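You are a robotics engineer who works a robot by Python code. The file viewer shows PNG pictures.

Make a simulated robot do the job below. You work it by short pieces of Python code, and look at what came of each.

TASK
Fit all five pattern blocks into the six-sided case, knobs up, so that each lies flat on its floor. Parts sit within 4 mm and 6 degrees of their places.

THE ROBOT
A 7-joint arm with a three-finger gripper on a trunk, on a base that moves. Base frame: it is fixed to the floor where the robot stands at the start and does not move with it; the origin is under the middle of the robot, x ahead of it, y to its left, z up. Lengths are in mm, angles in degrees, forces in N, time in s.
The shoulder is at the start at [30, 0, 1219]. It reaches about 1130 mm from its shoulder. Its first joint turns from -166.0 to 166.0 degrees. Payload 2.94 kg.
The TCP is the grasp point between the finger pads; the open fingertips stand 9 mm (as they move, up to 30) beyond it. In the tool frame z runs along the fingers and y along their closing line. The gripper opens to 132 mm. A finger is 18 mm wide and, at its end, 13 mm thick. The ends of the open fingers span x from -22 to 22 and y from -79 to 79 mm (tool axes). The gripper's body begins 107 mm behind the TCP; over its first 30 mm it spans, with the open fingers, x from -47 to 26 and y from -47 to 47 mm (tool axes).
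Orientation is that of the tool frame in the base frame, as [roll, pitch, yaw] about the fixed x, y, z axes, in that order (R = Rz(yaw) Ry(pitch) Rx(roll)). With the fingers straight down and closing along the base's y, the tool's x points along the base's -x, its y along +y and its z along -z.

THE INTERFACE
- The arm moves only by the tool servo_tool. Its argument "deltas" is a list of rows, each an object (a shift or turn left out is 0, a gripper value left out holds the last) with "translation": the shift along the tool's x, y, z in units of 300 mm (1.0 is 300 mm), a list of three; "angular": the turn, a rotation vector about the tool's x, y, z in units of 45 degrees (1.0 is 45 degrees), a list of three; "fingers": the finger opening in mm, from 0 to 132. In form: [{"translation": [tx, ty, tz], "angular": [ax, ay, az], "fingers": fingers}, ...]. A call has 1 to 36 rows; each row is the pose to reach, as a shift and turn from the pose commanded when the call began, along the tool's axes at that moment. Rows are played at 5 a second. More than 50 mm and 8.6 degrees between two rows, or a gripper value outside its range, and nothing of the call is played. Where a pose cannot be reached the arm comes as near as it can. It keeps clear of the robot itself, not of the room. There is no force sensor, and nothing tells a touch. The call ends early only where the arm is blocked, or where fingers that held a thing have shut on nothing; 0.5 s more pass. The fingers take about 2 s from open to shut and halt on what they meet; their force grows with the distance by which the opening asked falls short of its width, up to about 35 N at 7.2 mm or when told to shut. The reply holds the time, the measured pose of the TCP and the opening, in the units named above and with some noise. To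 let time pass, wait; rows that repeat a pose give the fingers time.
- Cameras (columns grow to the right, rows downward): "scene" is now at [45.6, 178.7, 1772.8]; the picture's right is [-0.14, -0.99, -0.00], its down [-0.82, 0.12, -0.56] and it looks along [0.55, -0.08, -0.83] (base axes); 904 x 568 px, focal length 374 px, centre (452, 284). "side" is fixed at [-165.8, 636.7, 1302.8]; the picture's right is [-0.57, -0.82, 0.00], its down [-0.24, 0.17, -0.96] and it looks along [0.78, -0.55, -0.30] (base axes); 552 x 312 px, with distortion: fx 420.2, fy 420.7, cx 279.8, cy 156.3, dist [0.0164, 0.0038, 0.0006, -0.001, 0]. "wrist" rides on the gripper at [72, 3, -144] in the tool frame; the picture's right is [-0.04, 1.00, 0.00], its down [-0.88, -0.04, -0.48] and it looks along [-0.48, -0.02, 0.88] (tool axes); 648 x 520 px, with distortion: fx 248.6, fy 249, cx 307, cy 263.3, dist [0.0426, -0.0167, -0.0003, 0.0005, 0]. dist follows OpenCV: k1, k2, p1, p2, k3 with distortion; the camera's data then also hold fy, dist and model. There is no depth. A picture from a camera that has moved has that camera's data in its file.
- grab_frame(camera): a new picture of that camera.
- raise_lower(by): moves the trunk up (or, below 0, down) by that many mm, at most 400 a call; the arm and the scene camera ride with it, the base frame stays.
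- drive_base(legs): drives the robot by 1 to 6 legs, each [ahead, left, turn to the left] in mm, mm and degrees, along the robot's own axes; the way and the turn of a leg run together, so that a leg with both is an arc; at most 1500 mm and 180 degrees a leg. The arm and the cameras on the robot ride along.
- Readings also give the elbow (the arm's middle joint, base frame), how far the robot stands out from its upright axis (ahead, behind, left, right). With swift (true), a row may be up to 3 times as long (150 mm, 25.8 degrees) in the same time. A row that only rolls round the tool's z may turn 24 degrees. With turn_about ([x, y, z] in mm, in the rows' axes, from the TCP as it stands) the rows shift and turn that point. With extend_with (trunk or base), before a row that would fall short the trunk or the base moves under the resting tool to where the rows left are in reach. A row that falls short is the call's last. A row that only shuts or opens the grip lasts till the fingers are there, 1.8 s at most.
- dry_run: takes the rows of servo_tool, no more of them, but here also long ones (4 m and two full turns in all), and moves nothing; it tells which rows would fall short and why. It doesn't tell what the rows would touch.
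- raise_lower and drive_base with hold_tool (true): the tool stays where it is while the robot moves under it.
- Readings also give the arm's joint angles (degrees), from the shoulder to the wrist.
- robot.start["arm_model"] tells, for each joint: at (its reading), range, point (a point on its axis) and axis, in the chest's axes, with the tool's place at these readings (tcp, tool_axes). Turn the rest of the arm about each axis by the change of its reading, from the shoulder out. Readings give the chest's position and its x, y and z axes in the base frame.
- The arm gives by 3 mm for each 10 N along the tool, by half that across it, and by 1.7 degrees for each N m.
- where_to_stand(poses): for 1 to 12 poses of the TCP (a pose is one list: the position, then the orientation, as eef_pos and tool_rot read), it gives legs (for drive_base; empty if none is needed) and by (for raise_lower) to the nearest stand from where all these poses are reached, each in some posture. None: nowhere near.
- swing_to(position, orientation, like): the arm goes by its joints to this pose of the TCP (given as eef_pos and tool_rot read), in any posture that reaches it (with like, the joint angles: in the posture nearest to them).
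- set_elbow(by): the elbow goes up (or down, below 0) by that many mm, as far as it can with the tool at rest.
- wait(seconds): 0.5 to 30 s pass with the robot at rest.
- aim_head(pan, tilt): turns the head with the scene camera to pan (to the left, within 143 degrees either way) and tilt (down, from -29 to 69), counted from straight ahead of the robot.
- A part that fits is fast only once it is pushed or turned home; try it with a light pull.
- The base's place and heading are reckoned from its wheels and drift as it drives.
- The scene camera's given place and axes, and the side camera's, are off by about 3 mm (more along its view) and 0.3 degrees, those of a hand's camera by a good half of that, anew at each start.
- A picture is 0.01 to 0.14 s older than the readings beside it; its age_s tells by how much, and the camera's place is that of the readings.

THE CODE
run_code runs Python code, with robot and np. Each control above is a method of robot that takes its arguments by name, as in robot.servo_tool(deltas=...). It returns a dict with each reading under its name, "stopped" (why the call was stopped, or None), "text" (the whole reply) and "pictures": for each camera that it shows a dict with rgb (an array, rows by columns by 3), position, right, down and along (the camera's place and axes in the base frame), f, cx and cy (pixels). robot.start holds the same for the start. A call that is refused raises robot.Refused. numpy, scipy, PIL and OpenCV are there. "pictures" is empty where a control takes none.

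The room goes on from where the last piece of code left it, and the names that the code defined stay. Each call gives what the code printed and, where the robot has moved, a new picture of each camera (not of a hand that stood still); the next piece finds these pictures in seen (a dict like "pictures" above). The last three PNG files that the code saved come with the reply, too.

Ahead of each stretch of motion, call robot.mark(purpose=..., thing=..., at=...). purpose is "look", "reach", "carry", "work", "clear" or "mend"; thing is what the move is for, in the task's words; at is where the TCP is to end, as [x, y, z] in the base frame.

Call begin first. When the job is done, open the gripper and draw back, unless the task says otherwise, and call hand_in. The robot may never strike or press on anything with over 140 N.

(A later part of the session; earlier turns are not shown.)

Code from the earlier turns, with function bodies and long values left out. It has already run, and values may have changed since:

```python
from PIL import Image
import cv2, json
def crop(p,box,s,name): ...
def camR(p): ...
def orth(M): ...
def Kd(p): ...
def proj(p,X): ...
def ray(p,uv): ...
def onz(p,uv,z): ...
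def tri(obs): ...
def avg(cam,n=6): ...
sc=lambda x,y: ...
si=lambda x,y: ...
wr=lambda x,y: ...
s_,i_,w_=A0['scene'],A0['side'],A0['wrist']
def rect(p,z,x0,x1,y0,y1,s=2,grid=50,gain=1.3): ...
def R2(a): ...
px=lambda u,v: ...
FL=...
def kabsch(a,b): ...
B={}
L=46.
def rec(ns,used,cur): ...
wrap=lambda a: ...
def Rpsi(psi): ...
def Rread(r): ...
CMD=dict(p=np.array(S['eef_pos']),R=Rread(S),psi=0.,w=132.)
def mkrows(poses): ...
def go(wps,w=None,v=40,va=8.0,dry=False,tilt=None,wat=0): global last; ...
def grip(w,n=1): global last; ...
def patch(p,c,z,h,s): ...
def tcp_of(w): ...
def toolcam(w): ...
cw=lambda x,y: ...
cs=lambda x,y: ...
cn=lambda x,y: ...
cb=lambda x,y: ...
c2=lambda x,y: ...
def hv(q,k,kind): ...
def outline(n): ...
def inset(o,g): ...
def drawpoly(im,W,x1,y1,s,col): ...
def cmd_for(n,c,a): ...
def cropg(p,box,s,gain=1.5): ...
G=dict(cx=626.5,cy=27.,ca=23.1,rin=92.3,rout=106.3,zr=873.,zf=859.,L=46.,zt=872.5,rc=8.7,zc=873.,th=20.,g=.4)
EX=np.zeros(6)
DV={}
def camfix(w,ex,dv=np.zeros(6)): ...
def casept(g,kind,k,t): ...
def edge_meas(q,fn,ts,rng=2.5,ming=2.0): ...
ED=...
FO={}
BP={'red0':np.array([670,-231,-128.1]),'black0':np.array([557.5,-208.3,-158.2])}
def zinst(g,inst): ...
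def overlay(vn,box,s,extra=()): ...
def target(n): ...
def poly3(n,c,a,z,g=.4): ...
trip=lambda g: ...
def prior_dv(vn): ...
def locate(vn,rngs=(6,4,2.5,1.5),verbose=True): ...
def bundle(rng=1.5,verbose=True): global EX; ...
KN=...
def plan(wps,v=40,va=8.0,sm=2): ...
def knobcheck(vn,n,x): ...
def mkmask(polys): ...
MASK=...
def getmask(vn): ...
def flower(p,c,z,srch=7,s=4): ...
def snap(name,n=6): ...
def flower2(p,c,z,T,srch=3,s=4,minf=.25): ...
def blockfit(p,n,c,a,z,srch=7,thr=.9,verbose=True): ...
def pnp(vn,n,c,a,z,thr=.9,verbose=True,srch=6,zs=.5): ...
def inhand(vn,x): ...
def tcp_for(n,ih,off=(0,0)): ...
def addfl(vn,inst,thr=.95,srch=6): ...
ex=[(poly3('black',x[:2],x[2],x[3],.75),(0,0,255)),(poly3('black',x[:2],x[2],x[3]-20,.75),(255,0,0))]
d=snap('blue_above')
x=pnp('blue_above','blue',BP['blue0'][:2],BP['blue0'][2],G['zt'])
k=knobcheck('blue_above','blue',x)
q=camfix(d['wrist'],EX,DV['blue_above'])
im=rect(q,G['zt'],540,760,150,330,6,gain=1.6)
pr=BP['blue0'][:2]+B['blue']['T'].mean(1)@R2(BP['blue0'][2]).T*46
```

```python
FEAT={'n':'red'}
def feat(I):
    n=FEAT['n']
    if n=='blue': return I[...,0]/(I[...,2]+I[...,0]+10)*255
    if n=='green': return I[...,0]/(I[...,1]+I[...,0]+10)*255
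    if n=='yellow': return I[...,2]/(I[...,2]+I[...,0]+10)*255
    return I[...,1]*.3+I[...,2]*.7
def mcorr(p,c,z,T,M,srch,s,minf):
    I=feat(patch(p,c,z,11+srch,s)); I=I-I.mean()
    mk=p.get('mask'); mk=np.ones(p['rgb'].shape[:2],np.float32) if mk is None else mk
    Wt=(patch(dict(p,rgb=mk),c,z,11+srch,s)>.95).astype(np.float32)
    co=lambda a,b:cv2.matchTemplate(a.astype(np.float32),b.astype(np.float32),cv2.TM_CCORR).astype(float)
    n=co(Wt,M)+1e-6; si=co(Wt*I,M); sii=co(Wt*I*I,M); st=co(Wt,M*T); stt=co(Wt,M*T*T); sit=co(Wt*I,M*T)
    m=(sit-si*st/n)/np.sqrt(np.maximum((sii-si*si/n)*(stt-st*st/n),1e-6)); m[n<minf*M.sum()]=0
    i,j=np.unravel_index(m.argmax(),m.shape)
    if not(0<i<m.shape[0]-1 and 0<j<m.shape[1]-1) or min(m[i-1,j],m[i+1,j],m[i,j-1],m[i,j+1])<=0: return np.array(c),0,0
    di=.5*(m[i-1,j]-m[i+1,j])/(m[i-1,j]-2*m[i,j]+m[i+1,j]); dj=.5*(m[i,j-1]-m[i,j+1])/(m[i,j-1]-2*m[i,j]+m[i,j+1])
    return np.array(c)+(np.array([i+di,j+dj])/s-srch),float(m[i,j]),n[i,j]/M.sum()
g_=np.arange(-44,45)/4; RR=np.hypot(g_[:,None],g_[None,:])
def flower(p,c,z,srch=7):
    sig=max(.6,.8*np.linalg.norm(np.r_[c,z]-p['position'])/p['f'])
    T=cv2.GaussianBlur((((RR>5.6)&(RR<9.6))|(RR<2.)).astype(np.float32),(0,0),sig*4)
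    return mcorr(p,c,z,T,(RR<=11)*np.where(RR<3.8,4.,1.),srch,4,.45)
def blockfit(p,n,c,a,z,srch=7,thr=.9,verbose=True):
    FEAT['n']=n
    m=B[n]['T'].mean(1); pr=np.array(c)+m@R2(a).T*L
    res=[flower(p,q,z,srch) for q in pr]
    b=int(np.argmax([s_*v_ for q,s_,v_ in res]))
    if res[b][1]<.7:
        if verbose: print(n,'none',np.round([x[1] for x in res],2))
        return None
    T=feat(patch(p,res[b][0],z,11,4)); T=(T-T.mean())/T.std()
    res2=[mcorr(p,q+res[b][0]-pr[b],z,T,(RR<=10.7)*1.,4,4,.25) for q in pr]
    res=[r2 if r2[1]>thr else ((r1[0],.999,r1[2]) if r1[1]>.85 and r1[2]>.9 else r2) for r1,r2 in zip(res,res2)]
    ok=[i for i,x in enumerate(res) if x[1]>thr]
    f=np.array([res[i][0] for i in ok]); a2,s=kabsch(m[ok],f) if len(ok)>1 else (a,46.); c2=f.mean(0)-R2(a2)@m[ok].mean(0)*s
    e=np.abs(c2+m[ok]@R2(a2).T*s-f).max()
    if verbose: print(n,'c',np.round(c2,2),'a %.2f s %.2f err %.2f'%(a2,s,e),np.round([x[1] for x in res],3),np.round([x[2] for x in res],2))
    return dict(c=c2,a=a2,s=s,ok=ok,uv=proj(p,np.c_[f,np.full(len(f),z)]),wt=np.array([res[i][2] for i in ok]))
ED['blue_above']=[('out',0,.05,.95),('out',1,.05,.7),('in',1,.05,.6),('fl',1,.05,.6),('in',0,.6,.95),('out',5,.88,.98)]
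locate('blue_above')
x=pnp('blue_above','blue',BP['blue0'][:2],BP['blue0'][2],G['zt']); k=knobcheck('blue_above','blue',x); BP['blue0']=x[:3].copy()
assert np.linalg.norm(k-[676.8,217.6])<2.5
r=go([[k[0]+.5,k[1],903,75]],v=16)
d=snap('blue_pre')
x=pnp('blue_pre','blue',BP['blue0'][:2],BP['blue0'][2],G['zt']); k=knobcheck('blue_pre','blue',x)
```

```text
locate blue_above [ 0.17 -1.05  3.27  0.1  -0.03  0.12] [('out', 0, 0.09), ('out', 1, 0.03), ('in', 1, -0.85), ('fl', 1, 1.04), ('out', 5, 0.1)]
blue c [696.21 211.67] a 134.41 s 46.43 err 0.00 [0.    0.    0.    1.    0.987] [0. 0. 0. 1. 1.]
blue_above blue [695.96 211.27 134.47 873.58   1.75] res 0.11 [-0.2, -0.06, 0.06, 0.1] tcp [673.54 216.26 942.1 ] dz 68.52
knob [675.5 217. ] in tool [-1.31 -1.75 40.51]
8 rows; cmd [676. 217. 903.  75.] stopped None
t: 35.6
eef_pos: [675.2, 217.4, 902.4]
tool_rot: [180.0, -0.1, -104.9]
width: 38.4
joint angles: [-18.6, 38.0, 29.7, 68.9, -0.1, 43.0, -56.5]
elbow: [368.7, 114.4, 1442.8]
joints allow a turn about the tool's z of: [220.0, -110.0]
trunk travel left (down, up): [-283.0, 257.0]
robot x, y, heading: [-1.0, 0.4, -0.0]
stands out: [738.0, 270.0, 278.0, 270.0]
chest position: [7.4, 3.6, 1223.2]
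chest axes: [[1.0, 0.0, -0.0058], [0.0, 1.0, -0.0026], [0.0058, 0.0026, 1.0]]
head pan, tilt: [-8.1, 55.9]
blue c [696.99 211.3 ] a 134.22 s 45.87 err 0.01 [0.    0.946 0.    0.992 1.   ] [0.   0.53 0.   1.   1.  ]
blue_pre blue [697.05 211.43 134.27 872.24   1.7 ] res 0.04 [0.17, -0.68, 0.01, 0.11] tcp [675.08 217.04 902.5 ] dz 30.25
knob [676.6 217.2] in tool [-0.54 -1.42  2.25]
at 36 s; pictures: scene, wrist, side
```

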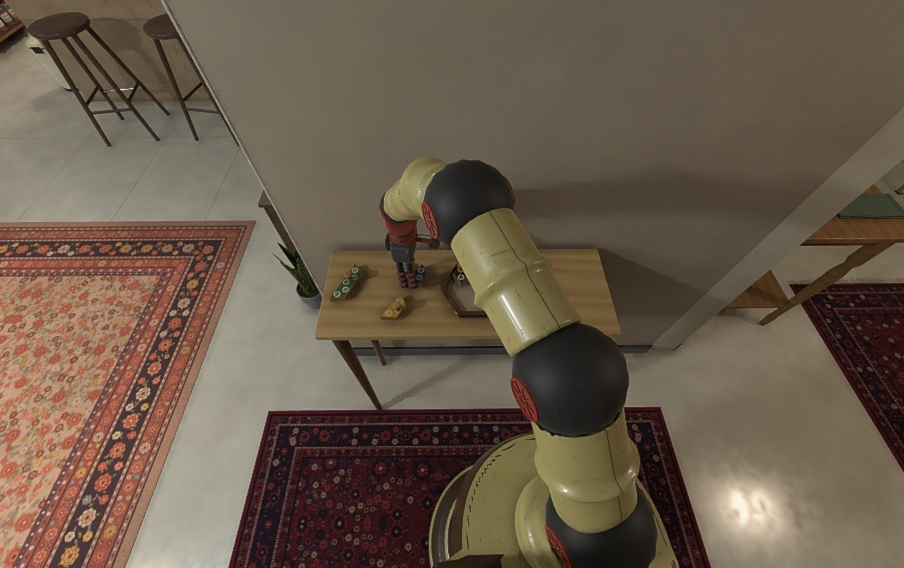

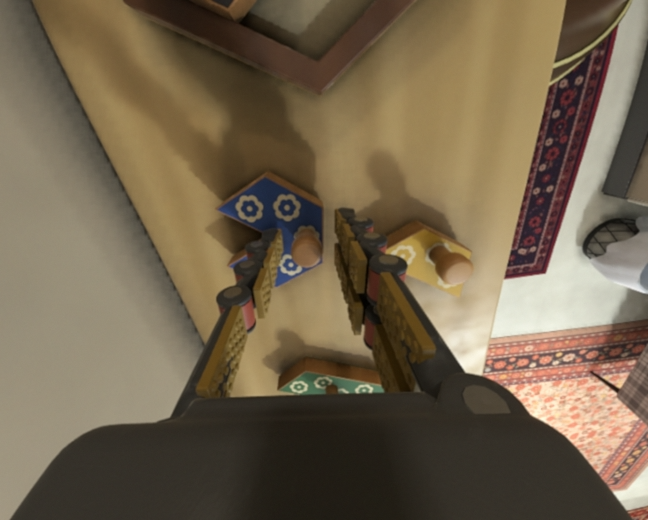

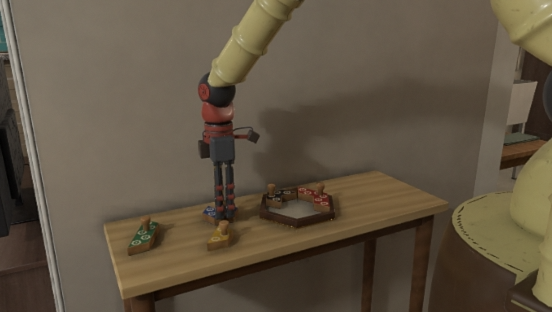

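```python
ED.pop('blue_above')
print('floor thing',onz(d['wrist'],(600,235),0))
crop(d['wrist'],(500,120,648,460),4,'b.png')
grip(12)
d=snap('blue_grip')
x=pnp('blue_grip','blue',x[:2],x[2],G['zt']); knobcheck('blue_grip','blue',x)
IH=inhand('blue_grip',x); print(IH)
xy,psi=tcp_for('blue',IH); print(xy,psi)
ex=[(poly3('blue',x[:2],x[2],x[3],.75),(0,255,0)),(poly3('blue',x[:2],x[2],x[3]-20,.75),(255,0,0))]
Image.fromarray(overlay('blue_grip',(200,150,380,300),7,ex)).save('a.png')
wp=[[*CMD['p'][:2],980,CMD['psi']-8],[*xy,980,psi],[*xy,939,psi]]
print(np.round(plan(wp,v=34,va=8.4)))
go(wp,dry=True,v=34,va=8.4)
```

```text
floor thing [[-443.9135414   933.31275953    0.        ]]
stopped None [675.1, 217.7, 902.6] [180.0, -0.2, -104.9] 19.7
blue c [695.25 211.27] a 134.26 s 45.94 err 0.00 [0.    0.    0.    0.994 1.   ] [0. 0. 0. 1. 1.]
blue_grip blue [695.14 211.28 134.48 872.56   1.75] res 0.1 [0.13, -0.02, -0.0, -0.21, 0.05, 0.28] tcp [674.91 216.95 902.71] dz 30.15
knob [674.7 217. ] in tool [0.03 0.24 2.15]
{'c': array([  0.13960729, -21.02211935,  30.14247824]), 'a': np.float64(59.343127255116315)}
[653.89027851  24.70440935] -96.93435384935619
[[676. 217. 911.  74.]
 [676. 217. 927.  73.]
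 [676. 216. 951.  69.]
 [675. 208. 968.  61.]
 [674. 199. 975.  52.]
 [673. 190. 977.  44.]
 [672. 180. 978.  36.]
 [671. 170. 980.  27.]
 [670. 161. 980.  19.]
 [668. 151. 980.  11.]
 [667. 141. 980.   2.]
 [666. 131. 980.  -6.]
 [665. 122. 980. -14.]
 [664. 112. 980. -23.]
 [663. 102. 980. -31.]
 [662.  93. 980. -39.]
 [661.  83. 980. -47.]
 [659.  73. 980. -56.]
 [658.  63. 979. -64.]
 [657.  54. 978. -72.]
 [656.  44. 977. -81.]
 [655.  34. 974. -89.]
 [654.  27. 965. -95.]
 [654.  25. 954. -97.]
 [654.  25. 945. -97.]
 [654.  25. 941. -97.]
 [654.  25. 939. -97.]]
27 every row is in reach
at 37 s; pictures: scene, wrist, side, b.png, a.png
```

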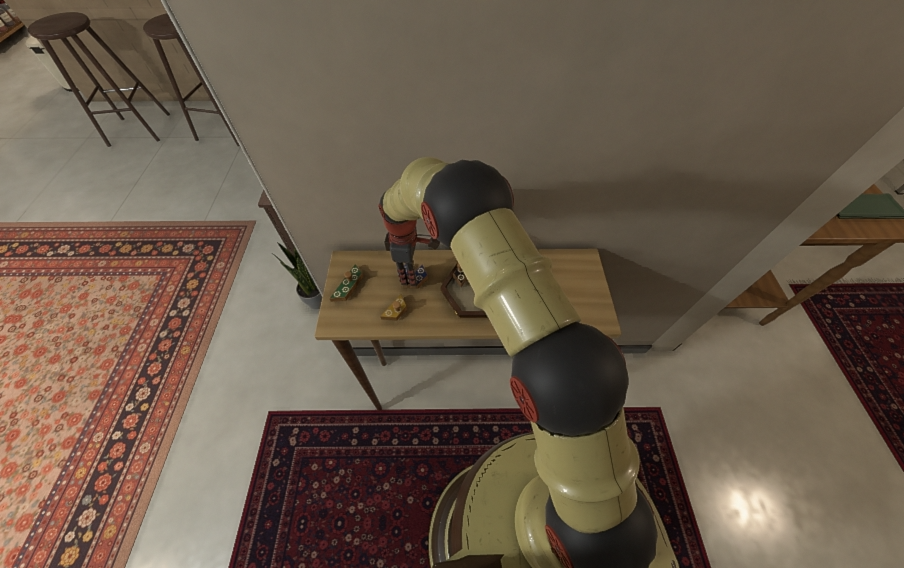

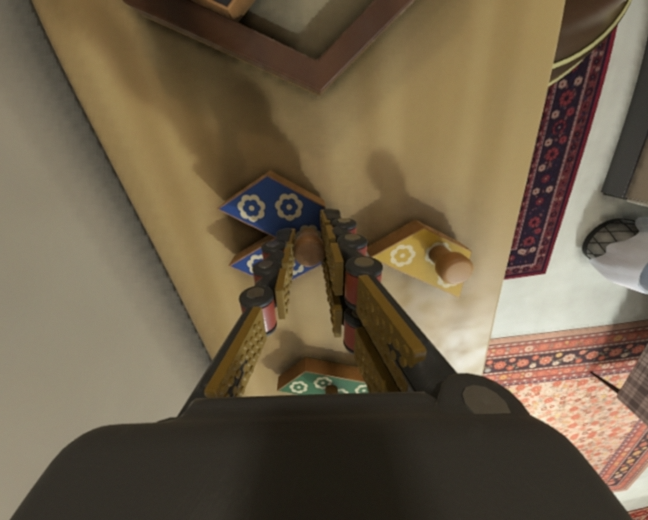

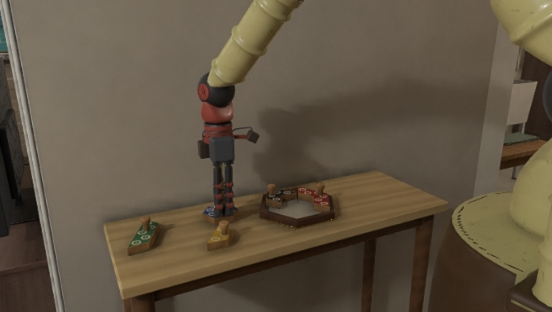

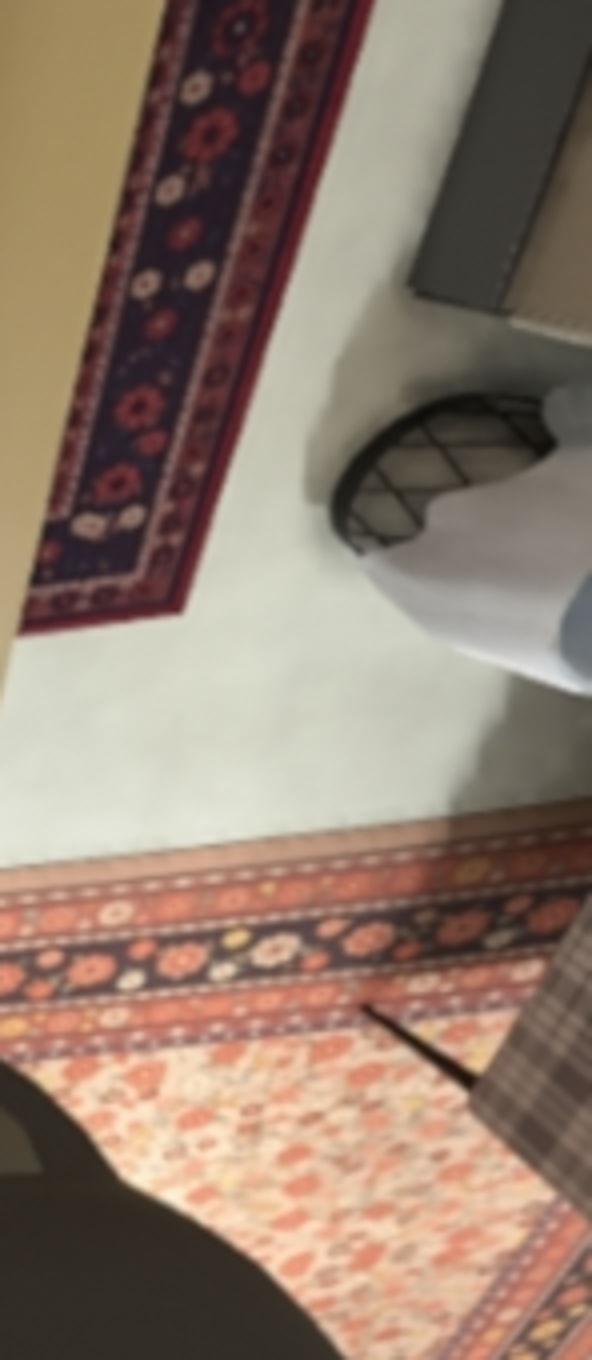

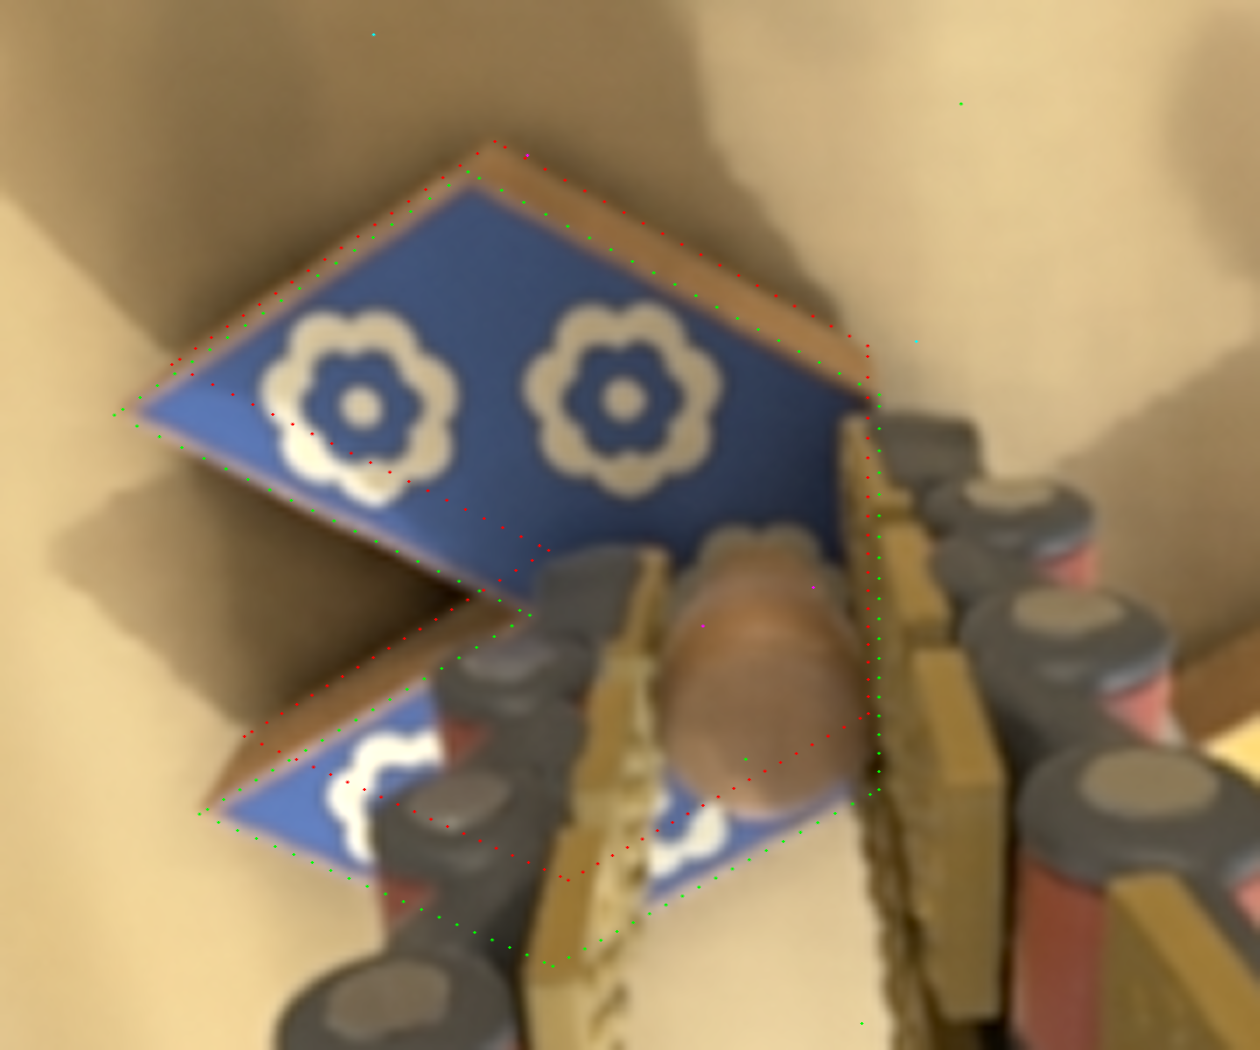

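```python
off=np.array([-1.6,1.2])
wp=[[*CMD['p'][:2],980,CMD['psi']-8],[*(xy+off),980,psi],[*(xy+off),939,psi]]
robot.mark(purpose='carry',thing='blue pattern block',at=[*map(float,xy),913])
r=go(wp,v=34,va=8.4)
d=snap('blue_h')
addfl('blue_h','red1'); addfl('blue_h','black1')
Image.fromarray(overlay('blue_h',(110,70,430,340),5)).save('a.png'); crop(d['side'],(250,150,350,235),10,'b.png')
```

```text
27 rows; cmd [652.3  25.9 939.  -96.9] stopped None
t: 42.9
eef_pos: [652.0, 27.2, 938.0]
tool_rot: [179.6, -0.1, 83.2]
width: 19.7
joint angles: [-2.4, 26.9, 33.1, 79.7, 0.0, 39.7, 99.2]
elbow: [345.4, 14.3, 1492.3]
joints allow a turn about the tool's z of: [70.0, -270.0]
trunk travel left (down, up): [-283.0, 257.0]
robot x, y, heading: [-1.0, 0.4, -0.0]
stands out: [705.0, 270.0, 275.0, 270.0]
chest position: [7.0, 1.7, 1222.2]
chest axes: [[1.0, 0.0, -0.0056], [0.0, 1.0, -0.0011], [0.0056, 0.0011, 1.0]]
head pan, tilt: [-8.1, 55.9]
red c [620.25 -25.27] a 142.54 s 45.80 err 0.00 [0.    0.857 0.987 0.    0.    1.   ] [0.   0.67 0.6  0.   0.   1.  ]
black c [681.14  51.13] a -37.21 s 45.90 err 0.00 [1.    0.41  0.999 0.   ] [1. 1. 1. 0.]
at 43 s; pictures: scene, wrist, side, a.png, b.png
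```

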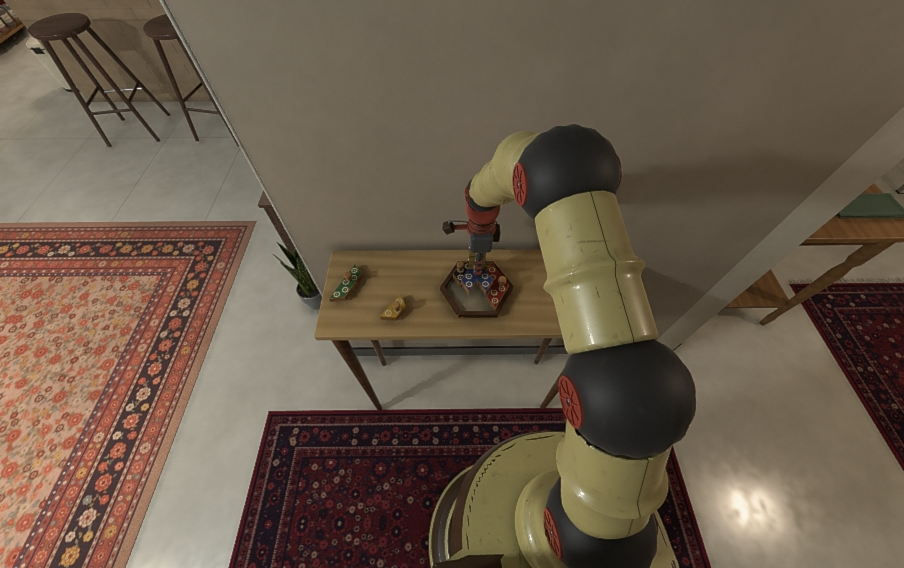

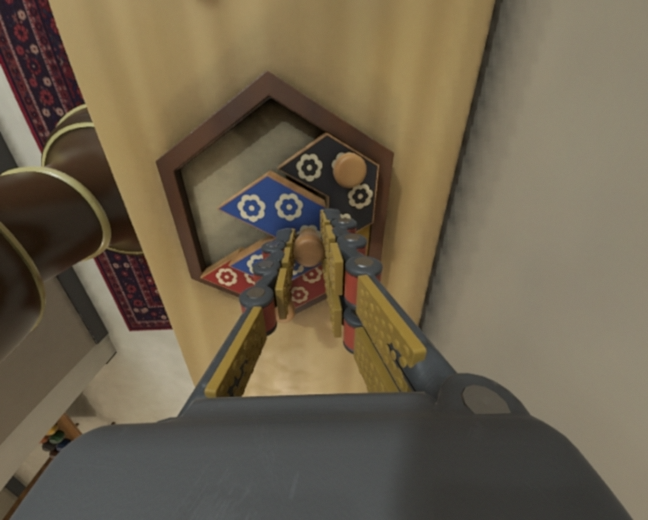

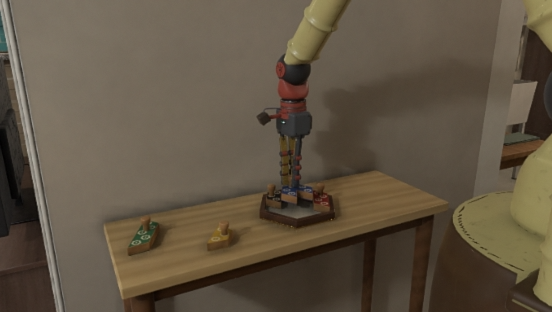

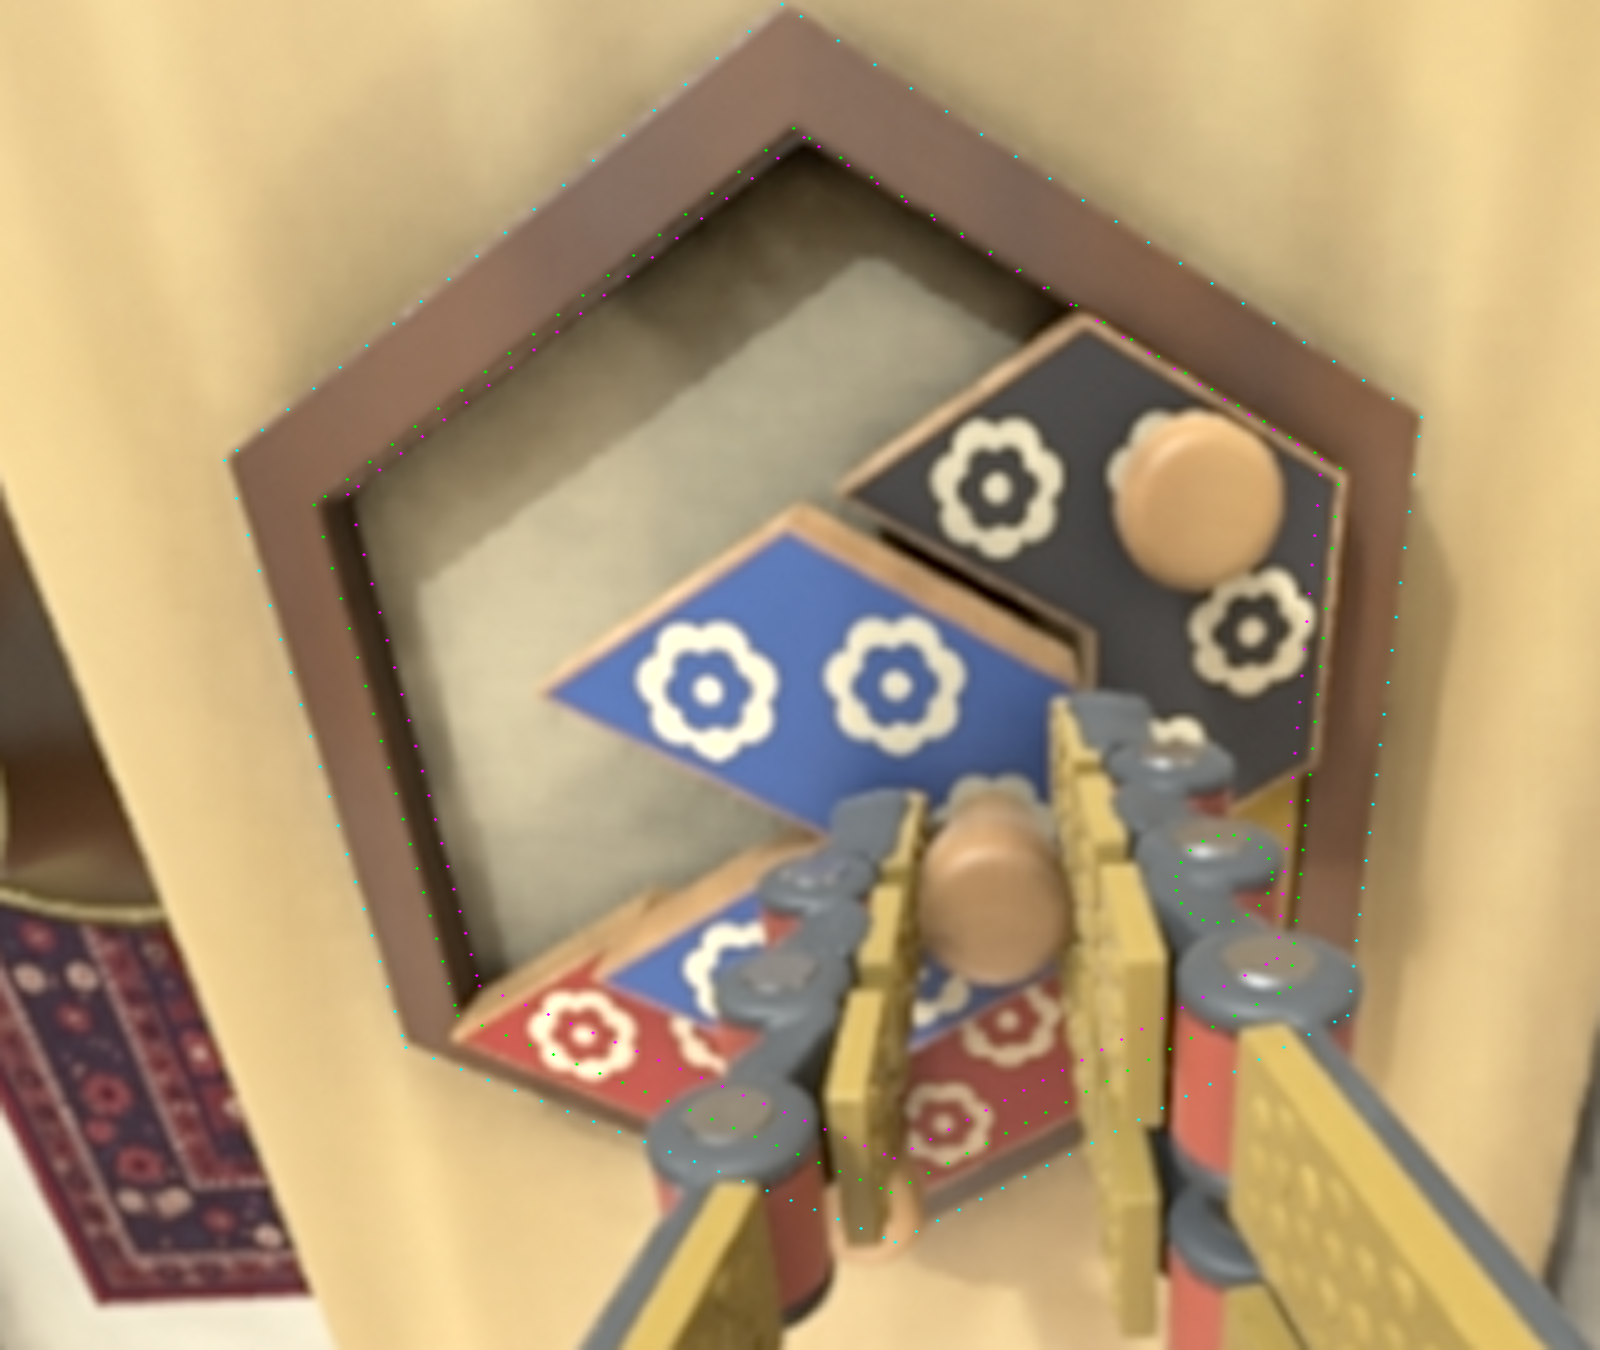

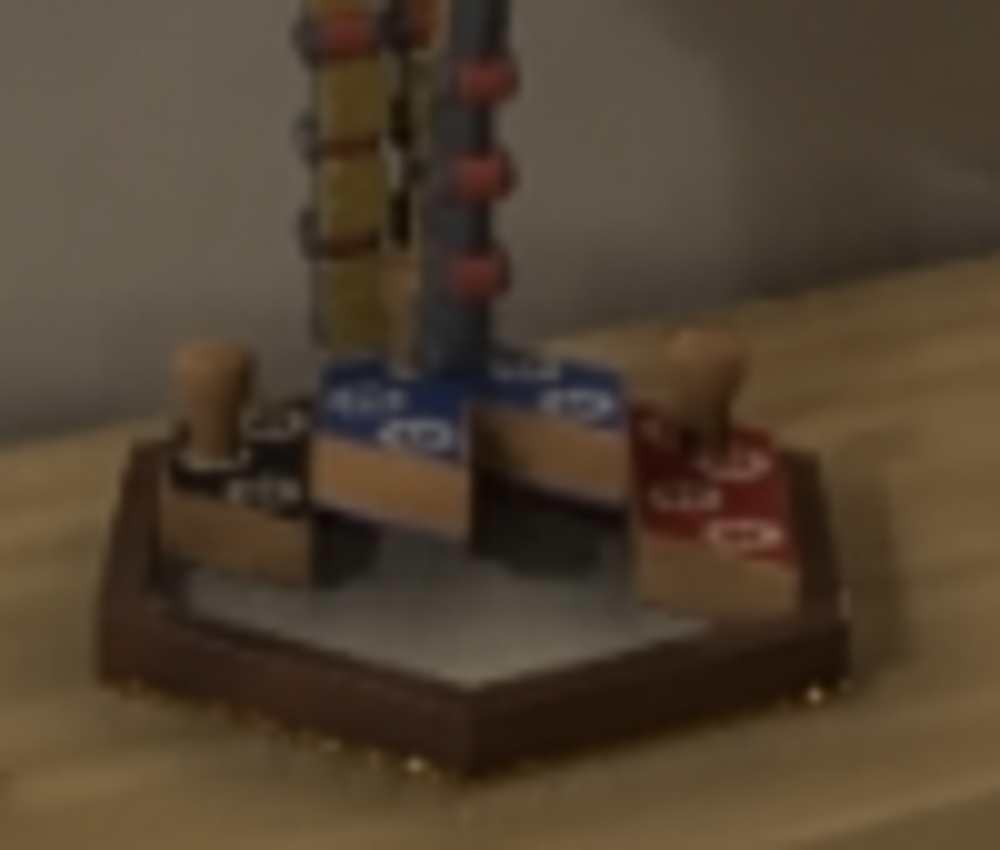

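```python
ED['blue_h']=[('out',0,.05,.95),('out',1,.05,.95),('out',2,.05,.95),('in',2,.05,.9),('fl',2,.05,.8),('out',5,.3,.95),('out',3,.05,.4)]
addfl('black_rel','black1')
locate('blue_h'); bundle()
x=pnp('blue_h','blue',*target('blue'),camfix(d['wrist'],EX,DV['blue_h'])['tcp'][2]-30.15); print(target('blue'))
def segd(P_,Q):
    out=[]
    for p_ in P_: out.append(-cv2.pointPolygonTest(np.float32(Q[:,:2]-[627,27]).reshape(-1,1,2),(float(p_[0]-627),float(p_[1]-27)),True))
    return min(out)
def dense(P_): return np.concatenate([P_[i-1]+(P_[i]-P_[i-1])*np.linspace(0,1,20)[:,None] for i in range(len(P_))])
def gaps(n,c,a,g=.75):
    P_=poly3(n,c,a,0,g); out={}
    for inst in BP:
        if inst[-1]=='1' and inst[:-1]!=n:
            Q=poly3(inst[:-1],BP[inst][:2],BP[inst][2],0,g); out[inst[:-1]]=min(segd(dense(P_),Q),segd(dense(Q),P_))
    Q=trip(g); out['tri']=min(segd(dense(P_),Q),segd(dense(Q),P_))
    for k in range(6):
        nn=R2(G['ca']+30+60*k)@[1,0]; out['w%d'%k]=G['rin']*.866-((P_[:,:2]-[G['cx'],G['cy']])@nn).max()
    return {k:round(float(v),2) for k,v in out.items() if v<6}
print(gaps('blue',x[:2],x[2]),gaps('blue',*target('blue')))
for n in('red','black'): print(n,BP[n+'1'][:2]-target(n)[0],gaps(n,BP[n+'1'][:2],BP[n+'1'][2]))
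print(tcp_for('blue',inhand('blue_h',x)),cmd_for('blue',x[:2],x[2]),CMD['p'],CMD['psi'])
```

```text
black c [681.17  50.62] a -37.26 s 45.90 err 0.00 [0.84 0.   0.98 1.  ] [0.47 0.   0.5  1.  ]
locate blue_h [ 0.2  -0.43  0.4   0.02 -0.08  0.03] [('out', 0, -0.12), ('out', 1, 0.53), ('out', 2, -0.1), ('in', 2, -0.16), ('fl', 2, -0.03), ('out', 5, -0.01), ('out', 3, 0.27)]
{'cx': 627.9, 'cy': 28.13, 'ca': 22.56, 'rin': 93.03, 'rout': 106.46, 'zr': 872.85, 'zf': 860.88, 'L': 46.02, 'zt': 872.3, 'rc': 8.82, 'zc': 873.28, 'th': 21.57, 'g': 0.4}
EX [-0.8  -0.67 -0.   -0.06  0.14  0.11]
start dv [ 2.27  1.01  0.06 -0.04 -0.02  0.04] tcp-cmd [-0.23  0.37  0.  ] [0.04 0.18 0.02]
red_above dv [ 1.02 -0.32 -0.83  0.04 -0.09 -0.02] tcp-cmd [ 0.55 -0.62  1.67] [-0.04 -0.1   0.11]
red_pre dv [ 0.42 -0.93 -1.41 -0.03 -0.01 -0.01] tcp-cmd [-0.13 -0.75 -0.71] [0.08 0.01 0.13]
red_hover dv [ 0.83  0.2   0.48 -0.05  0.02 -0.05] tcp-cmd [-0.83  2.14 -2.16] [ 0.17 -0.15  0.2 ]
red_h2 dv [-0.19 -2.08 -0.37 -0.05  0.07 -0.09] tcp-cmd [-0.17  0.51 -0.64] [ 0.04 -0.15  0.36]
red_rel dv [ 1.63  0.01 -0.08 -0.08 -0.09 -0.04] tcp-cmd [-0.81  0.64  0.35] [-0.03 -0.03 -0.11]
black_pre dv [ 1.   -1.59 -0.24 -0.04  0.07  0.  ] tcp-cmd [-0.51  1.09 -0.68] [ 0.35 -0.12  0.2 ]
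black_h dv [-0.13  0.88  0.67  0.46 -0.06 -0.03] tcp-cmd [-0.66  0.25 -0.01] [ 0.14 -0.04 -0.03]
black_rel dv [0.2  0.03 0.72 0.03 0.02 0.04] tcp-cmd [0.31 1.14 0.74] [0.03 0.11 0.11]
blue_h dv [ 0.33 -0.39  0.09 -0.   -0.04 -0.01] tcp-cmd [-0.45  0.65  0.03] [ 0.15 -0.38  0.18]
{'red0': array([ 671.27, -231.73, -128.27]), 'black0': array([ 559.17, -208.79, -158.34]), 'red1': array([620.13, -25.82, 142.47]), 'black1': array([681.22,  50.91, -37.14]), 'blue0': array([695.96, 211.27, 134.47]), 'green0': array([693.16, 398.01, 147.44]), 'yellow0': array([589.81, 265.44, 135.79])}
[('red_hover', 'in', 5, 0.42), ('red_hover', 'fl', 1, 0.58), ('red_above', 'in', 4, -0.68), ('red_above', 'fl', 0, -0.7), ('red_above', 'in', 2, -0.43), ('red_above', 'out', 2, -0.44), ('red_above', 'fl', 2, 0.8), ('red_pre', 'in', 3, 0.6), ('red_pre', 'in', 4, -0.83), ('red_pre', 'out', 4, 0.43), ('red_h2', 'in', 5, 0.45), ('red_h2', 'fl', 1, 0.81), ('red_rel', 'in', 5, 0.48), ('black_h', 'out', 1, 0.49), ('black_h', 'in', 1, -0.41), ('black_rel', 'out', 1, 0.43), ('black_rel', 'in', 1, -0.59), ('blue_h', 'out', 1, 0.56)]
[]
blue c [631.16  29.37] a -37.78 s 45.90 err 0.00 [0.    0.    0.    0.991 1.   ] [0. 0. 0. 1. 1.]
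blue_h blue [631.12  29.28 -37.84 908.73   1.69] res 0.04 [-0.0, -0.85, 0.16, 0.02, -0.12, 0.24] tcp [651.84  26.55 939.03] dz 30.3
(array([633.16705821,  27.43863408]), np.float64(-37.443516948151114))
{'red': 2.64, 'black': 1.54, 'tri': 5.0} {'red': 1.86, 'black': 1.65, 'tri': 2.29}
red [-0.81087226 -0.71332287] {'black': 4.14, 'tri': 2.59, 'w2': 1.66, 'w3': 0.52, 'w4': 1.15, 'w5': 3.06}
black [0.20435489 0.71760675] {'red': 4.14, 'tri': 1.91, 'w0': 0.83, 'w5': 1.35}
(array([654.11349964,  24.93266115]), np.float64(-96.55963150423965)) (array([654.36240179,  24.20552753]), np.float64(-96.53886637718703)) [652.29027851  25.90440935 939.        ] -96.93435384935619
at 43 s; pictures: none, as the robot has not moved
```

```python
r=go([[652.4,25.4,936,-96.6],[652.6,25.4,926,-96.55],[654.7,23.9,912.4,-96.55]],v=4.5)
d=snap('blue_in'); ED['blue_in']=ED['blue_h']
addfl('blue_in','red1'); addfl('blue_in','black1'); locate('blue_in')
x=pnp('blue_in','blue',*target('blue'),camfix(d['wrist'],EX,DV['blue_in'])['tcp'][2]-30.3); print(target('blue'),gaps('blue',x[:2],x[2]))
ex=[(poly3('blue',x[:2],x[2],x[3],.75),(0,255,0))]
Image.fromarray(overlay('blue_in',(110,50,430,340),4,ex)).save('a.png'); crop(d['side'],(250,150,350,235),10,'b.png')
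```

```text
8 rows; cmd [654.7  23.9 912.4 -96.6] stopped None
t: 44.8
eef_pos: [654.8, 24.3, 912.3]
tool_rot: [179.7, 0.1, 83.2]
width: 19.7
joint angles: [-2.2, 29.4, 33.8, 78.4, 0.0, 37.8, 99.1]
elbow: [359.8, 14.4, 1477.9]
joints allow a turn about the tool's z of: [70.0, -270.0]
trunk travel left (down, up): [-283.0, 257.0]
robot x, y, heading: [-1.0, 0.4, -0.0]
stands out: [707.0, 270.0, 275.0, 270.0]
chest position: [7.2, 1.6, 1222.2]
chest axes: [[1.0, 0.0, -0.0057], [0.0, 1.0, -0.001], [0.0057, 0.001, 1.0]]
head pan, tilt: [-8.1, 55.9]
red c [619.98 -25.54] a 142.48 s 45.94 err 0.04 [0.    0.999 0.986 0.    0.996 1.   ] [0.   0.97 0.45 0.   0.31 1.  ]
black c [681.26  51.14] a -37.25 s 46.01 err 0.00 [1.    0.381 0.999 0.   ] [1. 1. 1. 0.]
locate blue_in [-0.01 -1.54 -0.82 -0.05 -0.14  0.13] [('out', 0, -0.33), ('out', 1, 0.62), ('out', 2, -0.01), ('in', 2, -0.08), ('fl', 2, -0.21), ('out', 5, 0.01), ('out', 3, 0.29)]
blue c [633.83  27.34] a -37.74 s 45.91 err 0.00 [0.   0.   0.   0.99 1.  ] [0. 0. 0. 1. 1.]
blue_in blue [633.89  27.32 -37.73 882.88   1.65] res 0.08 [0.06, -0.78, -0.51, 0.08, 0.32] tcp [654.49  24.62 912.97] dz 30.08
(array([633.16705821,  27.43863408]), np.float64(-37.443516948151114)) {'red': 1.46, 'black': 0.8, 'tri': 1.65}
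at 45 s; pictures: scene, wrist, side, a.png, b.png
```

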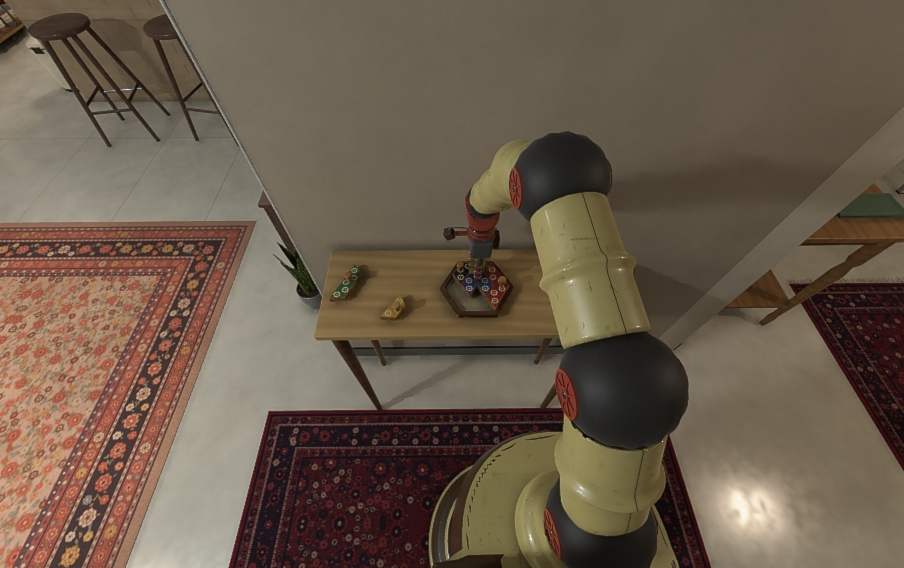

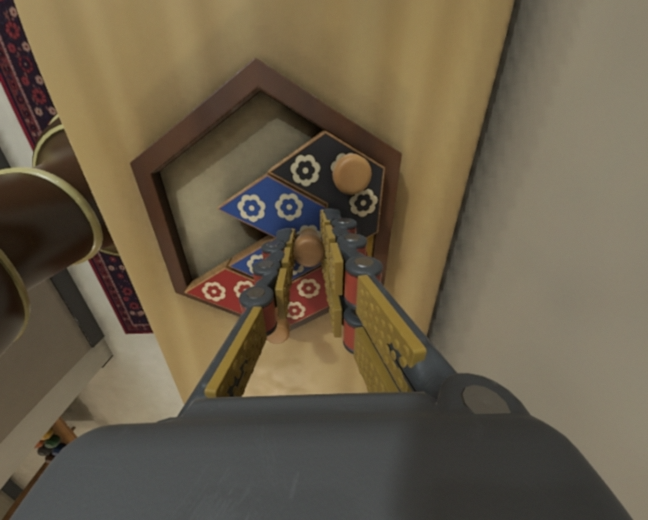

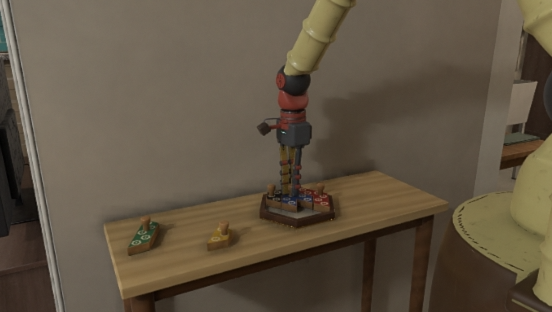

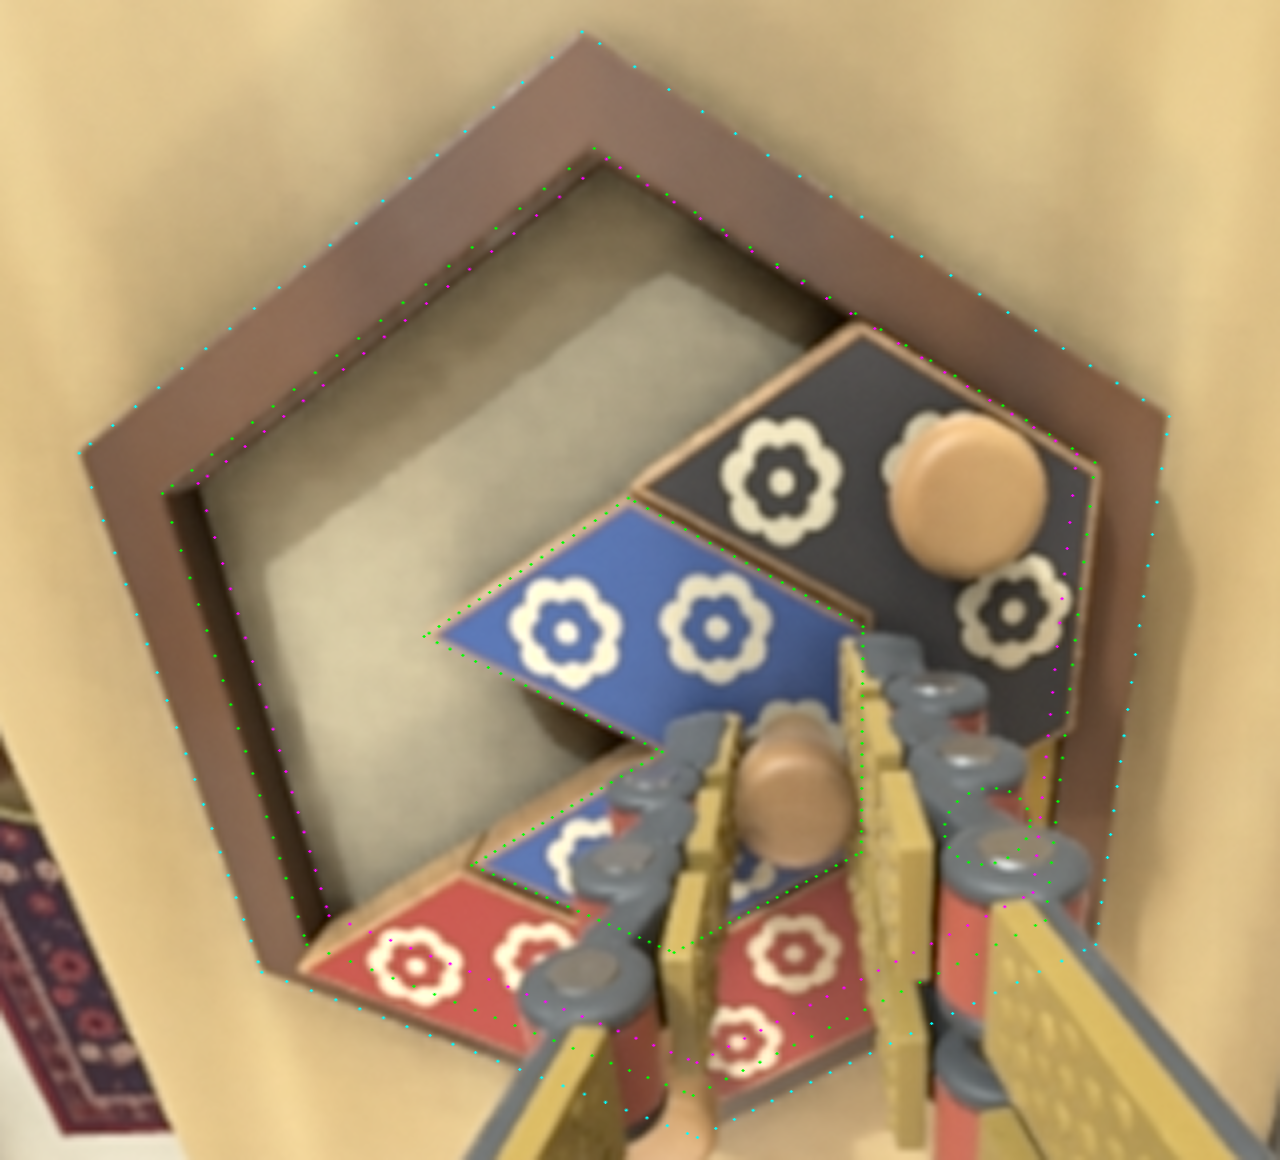

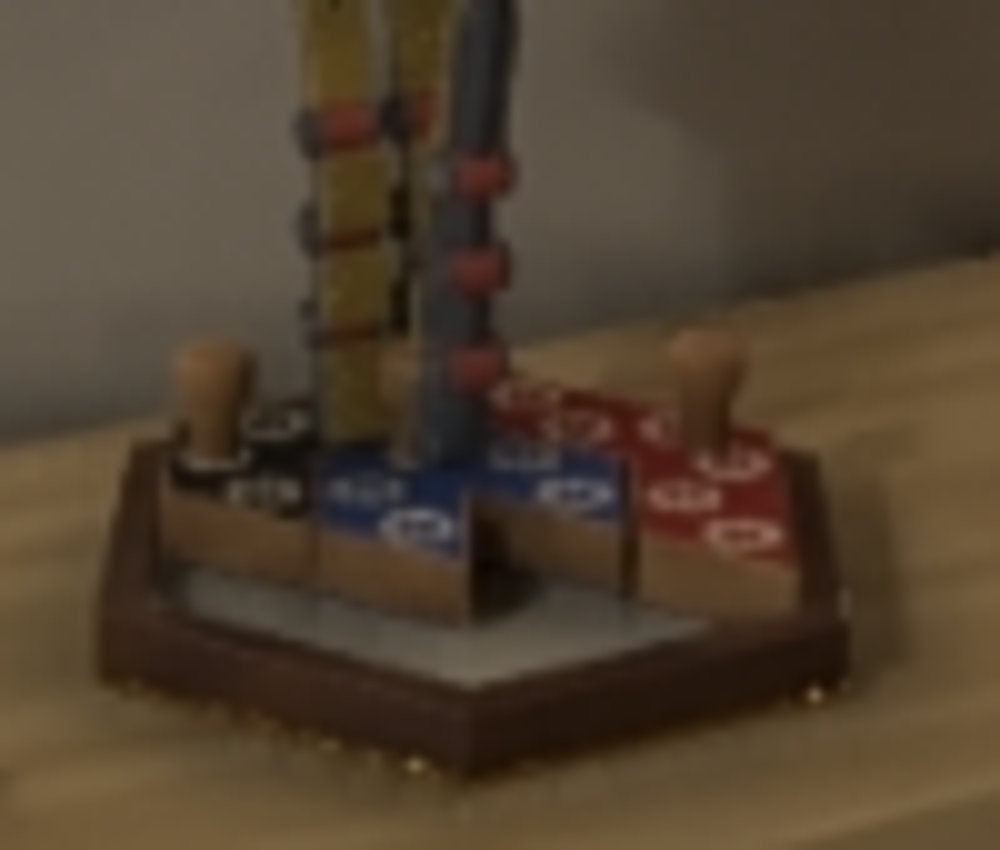

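```python
robot.mark(purpose='clear',thing='blue pattern block',at=[655,24,975])
grip(38)
d=snap('blue_rel'); ED['blue_rel']=ED.pop('blue_in'); [FO.pop(k_) for k_ in list(FO) if k_[0]=='blue_in']
addfl('blue_rel','red1'); addfl('blue_rel','black1'); locate('blue_rel')
x=pnp('blue_rel','blue',*target('blue'),G['zf']+G['th']); BP['blue1']=x[:3].copy(); addfl('blue_rel','blue1')
print(gaps('green',*target('green')),gaps('yellow',*target('yellow')))
k=BP['green0'][:2]+R2(BP['green0'][2])@KN['green']+[1,.8]
robot.mark(purpose='reach',thing='green pattern block',at=[float(k[0]),float(k[1]),903])
r=go([[*CMD['p'][:2],975,CMD['psi']],[*k,972,42],[*k,940,45]],va=8.4)
d=snap('green_above')
x=pnp('green_above','green',BP['green0'][:2],BP['green0'][2],G['zt']); k=knobcheck('green_above','green',x)
circ=lambda k,z:np.c_[k+10.5*np.array([[np.cos(a),np.sin(a)] for a in np.arange(0,6.28,.785)]),np.full(8,z)]
ex=[(poly3('green',x[:2],x[2],x[3],.75),(0,0,255)),(circ(k,899),(255,0,0))]
Image.fromarray(overlay('green_above',(200,120,420,300),6,ex)).save('a.png')
```

```text
stopped None [654.7, 25.3, 911.4] [179.8, 0.1, 83.4] 38.0
red c [620.36 -26.23] a 142.27 s 45.89 err 0.00 [0.979 1.    0.784 0.    0.    0.935] [0.36 1.   1.   0.   0.   0.65]
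black c [681.51  50.54] a -37.14 s 46.00 err 0.00 [1.    0.38  0.784 0.   ] [1.  1.  0.8 0. ]
locate blue_rel [-0.82 -0.66 -1.05 -0.05 -0.29  0.04] [('out', 0, -0.2), ('out', 1, 0.6), ('out', 2, 0.01), ('in', 2, -0.08), ('fl', 2, -0.18), ('out', 5, 0.07), ('out', 3, 0.35)]
blue c [634.19  28.  ] a -37.48 s 45.93 err 0.01 [0.    0.968 0.    0.993 1.   ] [0.   0.53 0.   1.   1.  ]
blue_rel blue [634.22  27.96 -37.44 882.46   1.54] res 0.05 [-0.41, 0.21, -0.92, 0.15, 0.47] tcp [654.31  25.54 912.02] dz 29.56
blue c [634.19  28.  ] a -37.48 s 45.93 err 0.01 [0.    0.968 0.    0.993 1.   ] [0.   0.53 0.   1.   1.  ]
{'black': 0.87, 'blue': 1.43, 'w0': 1.61, 'w1': 1.61, 'w2': 1.61} {'red': 1.75, 'blue': 1.43, 'w2': 1.61, 'w3': 2.36}
23 rows; cmd [703.1 391.5 940.   45. ] stopped None
t: 50.8
eef_pos: [703.1, 392.6, 939.6]
tool_rot: [-179.9, 0.0, -135.3]
width: 38.0
joint angles: [-30.2, 51.5, 19.2, 51.4, 0.0, 57.5, -14.5]
elbow: [374.2, 201.3, 1393.7]
joints allow a turn about the tool's z of: [180.0, -150.0]
trunk travel left (down, up): [-283.0, 257.0]
robot x, y, heading: [-1.0, 0.4, -0.0]
stands out: [767.0, 270.0, 453.0, 270.0]
chest position: [7.0, 3.5, 1223.1]
chest axes: [[1.0, 0.0, -0.0057], [-0.0001, 1.0, -0.0037], [0.0057, 0.0037, 1.0]]
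head pan, tilt: [-8.1, 55.9]
green c [694.46 399.82] a 147.46 s 45.88 err 0.00 [0.    0.712 0.51  0.987 1.   ] [0.   1.   0.71 0.6  0.83]
green_above green [694.63 399.99 147.59 871.93   2.  ] res 0.04 [0.21, -0.2, -0.0, 0.03] tcp [703.1  392.21 939.45] dz 67.52
knob [703.6 392.7] in tool [-0.76 -0.04 39.52]
at 51 s; pictures: scene, wrist, side, a.png
```

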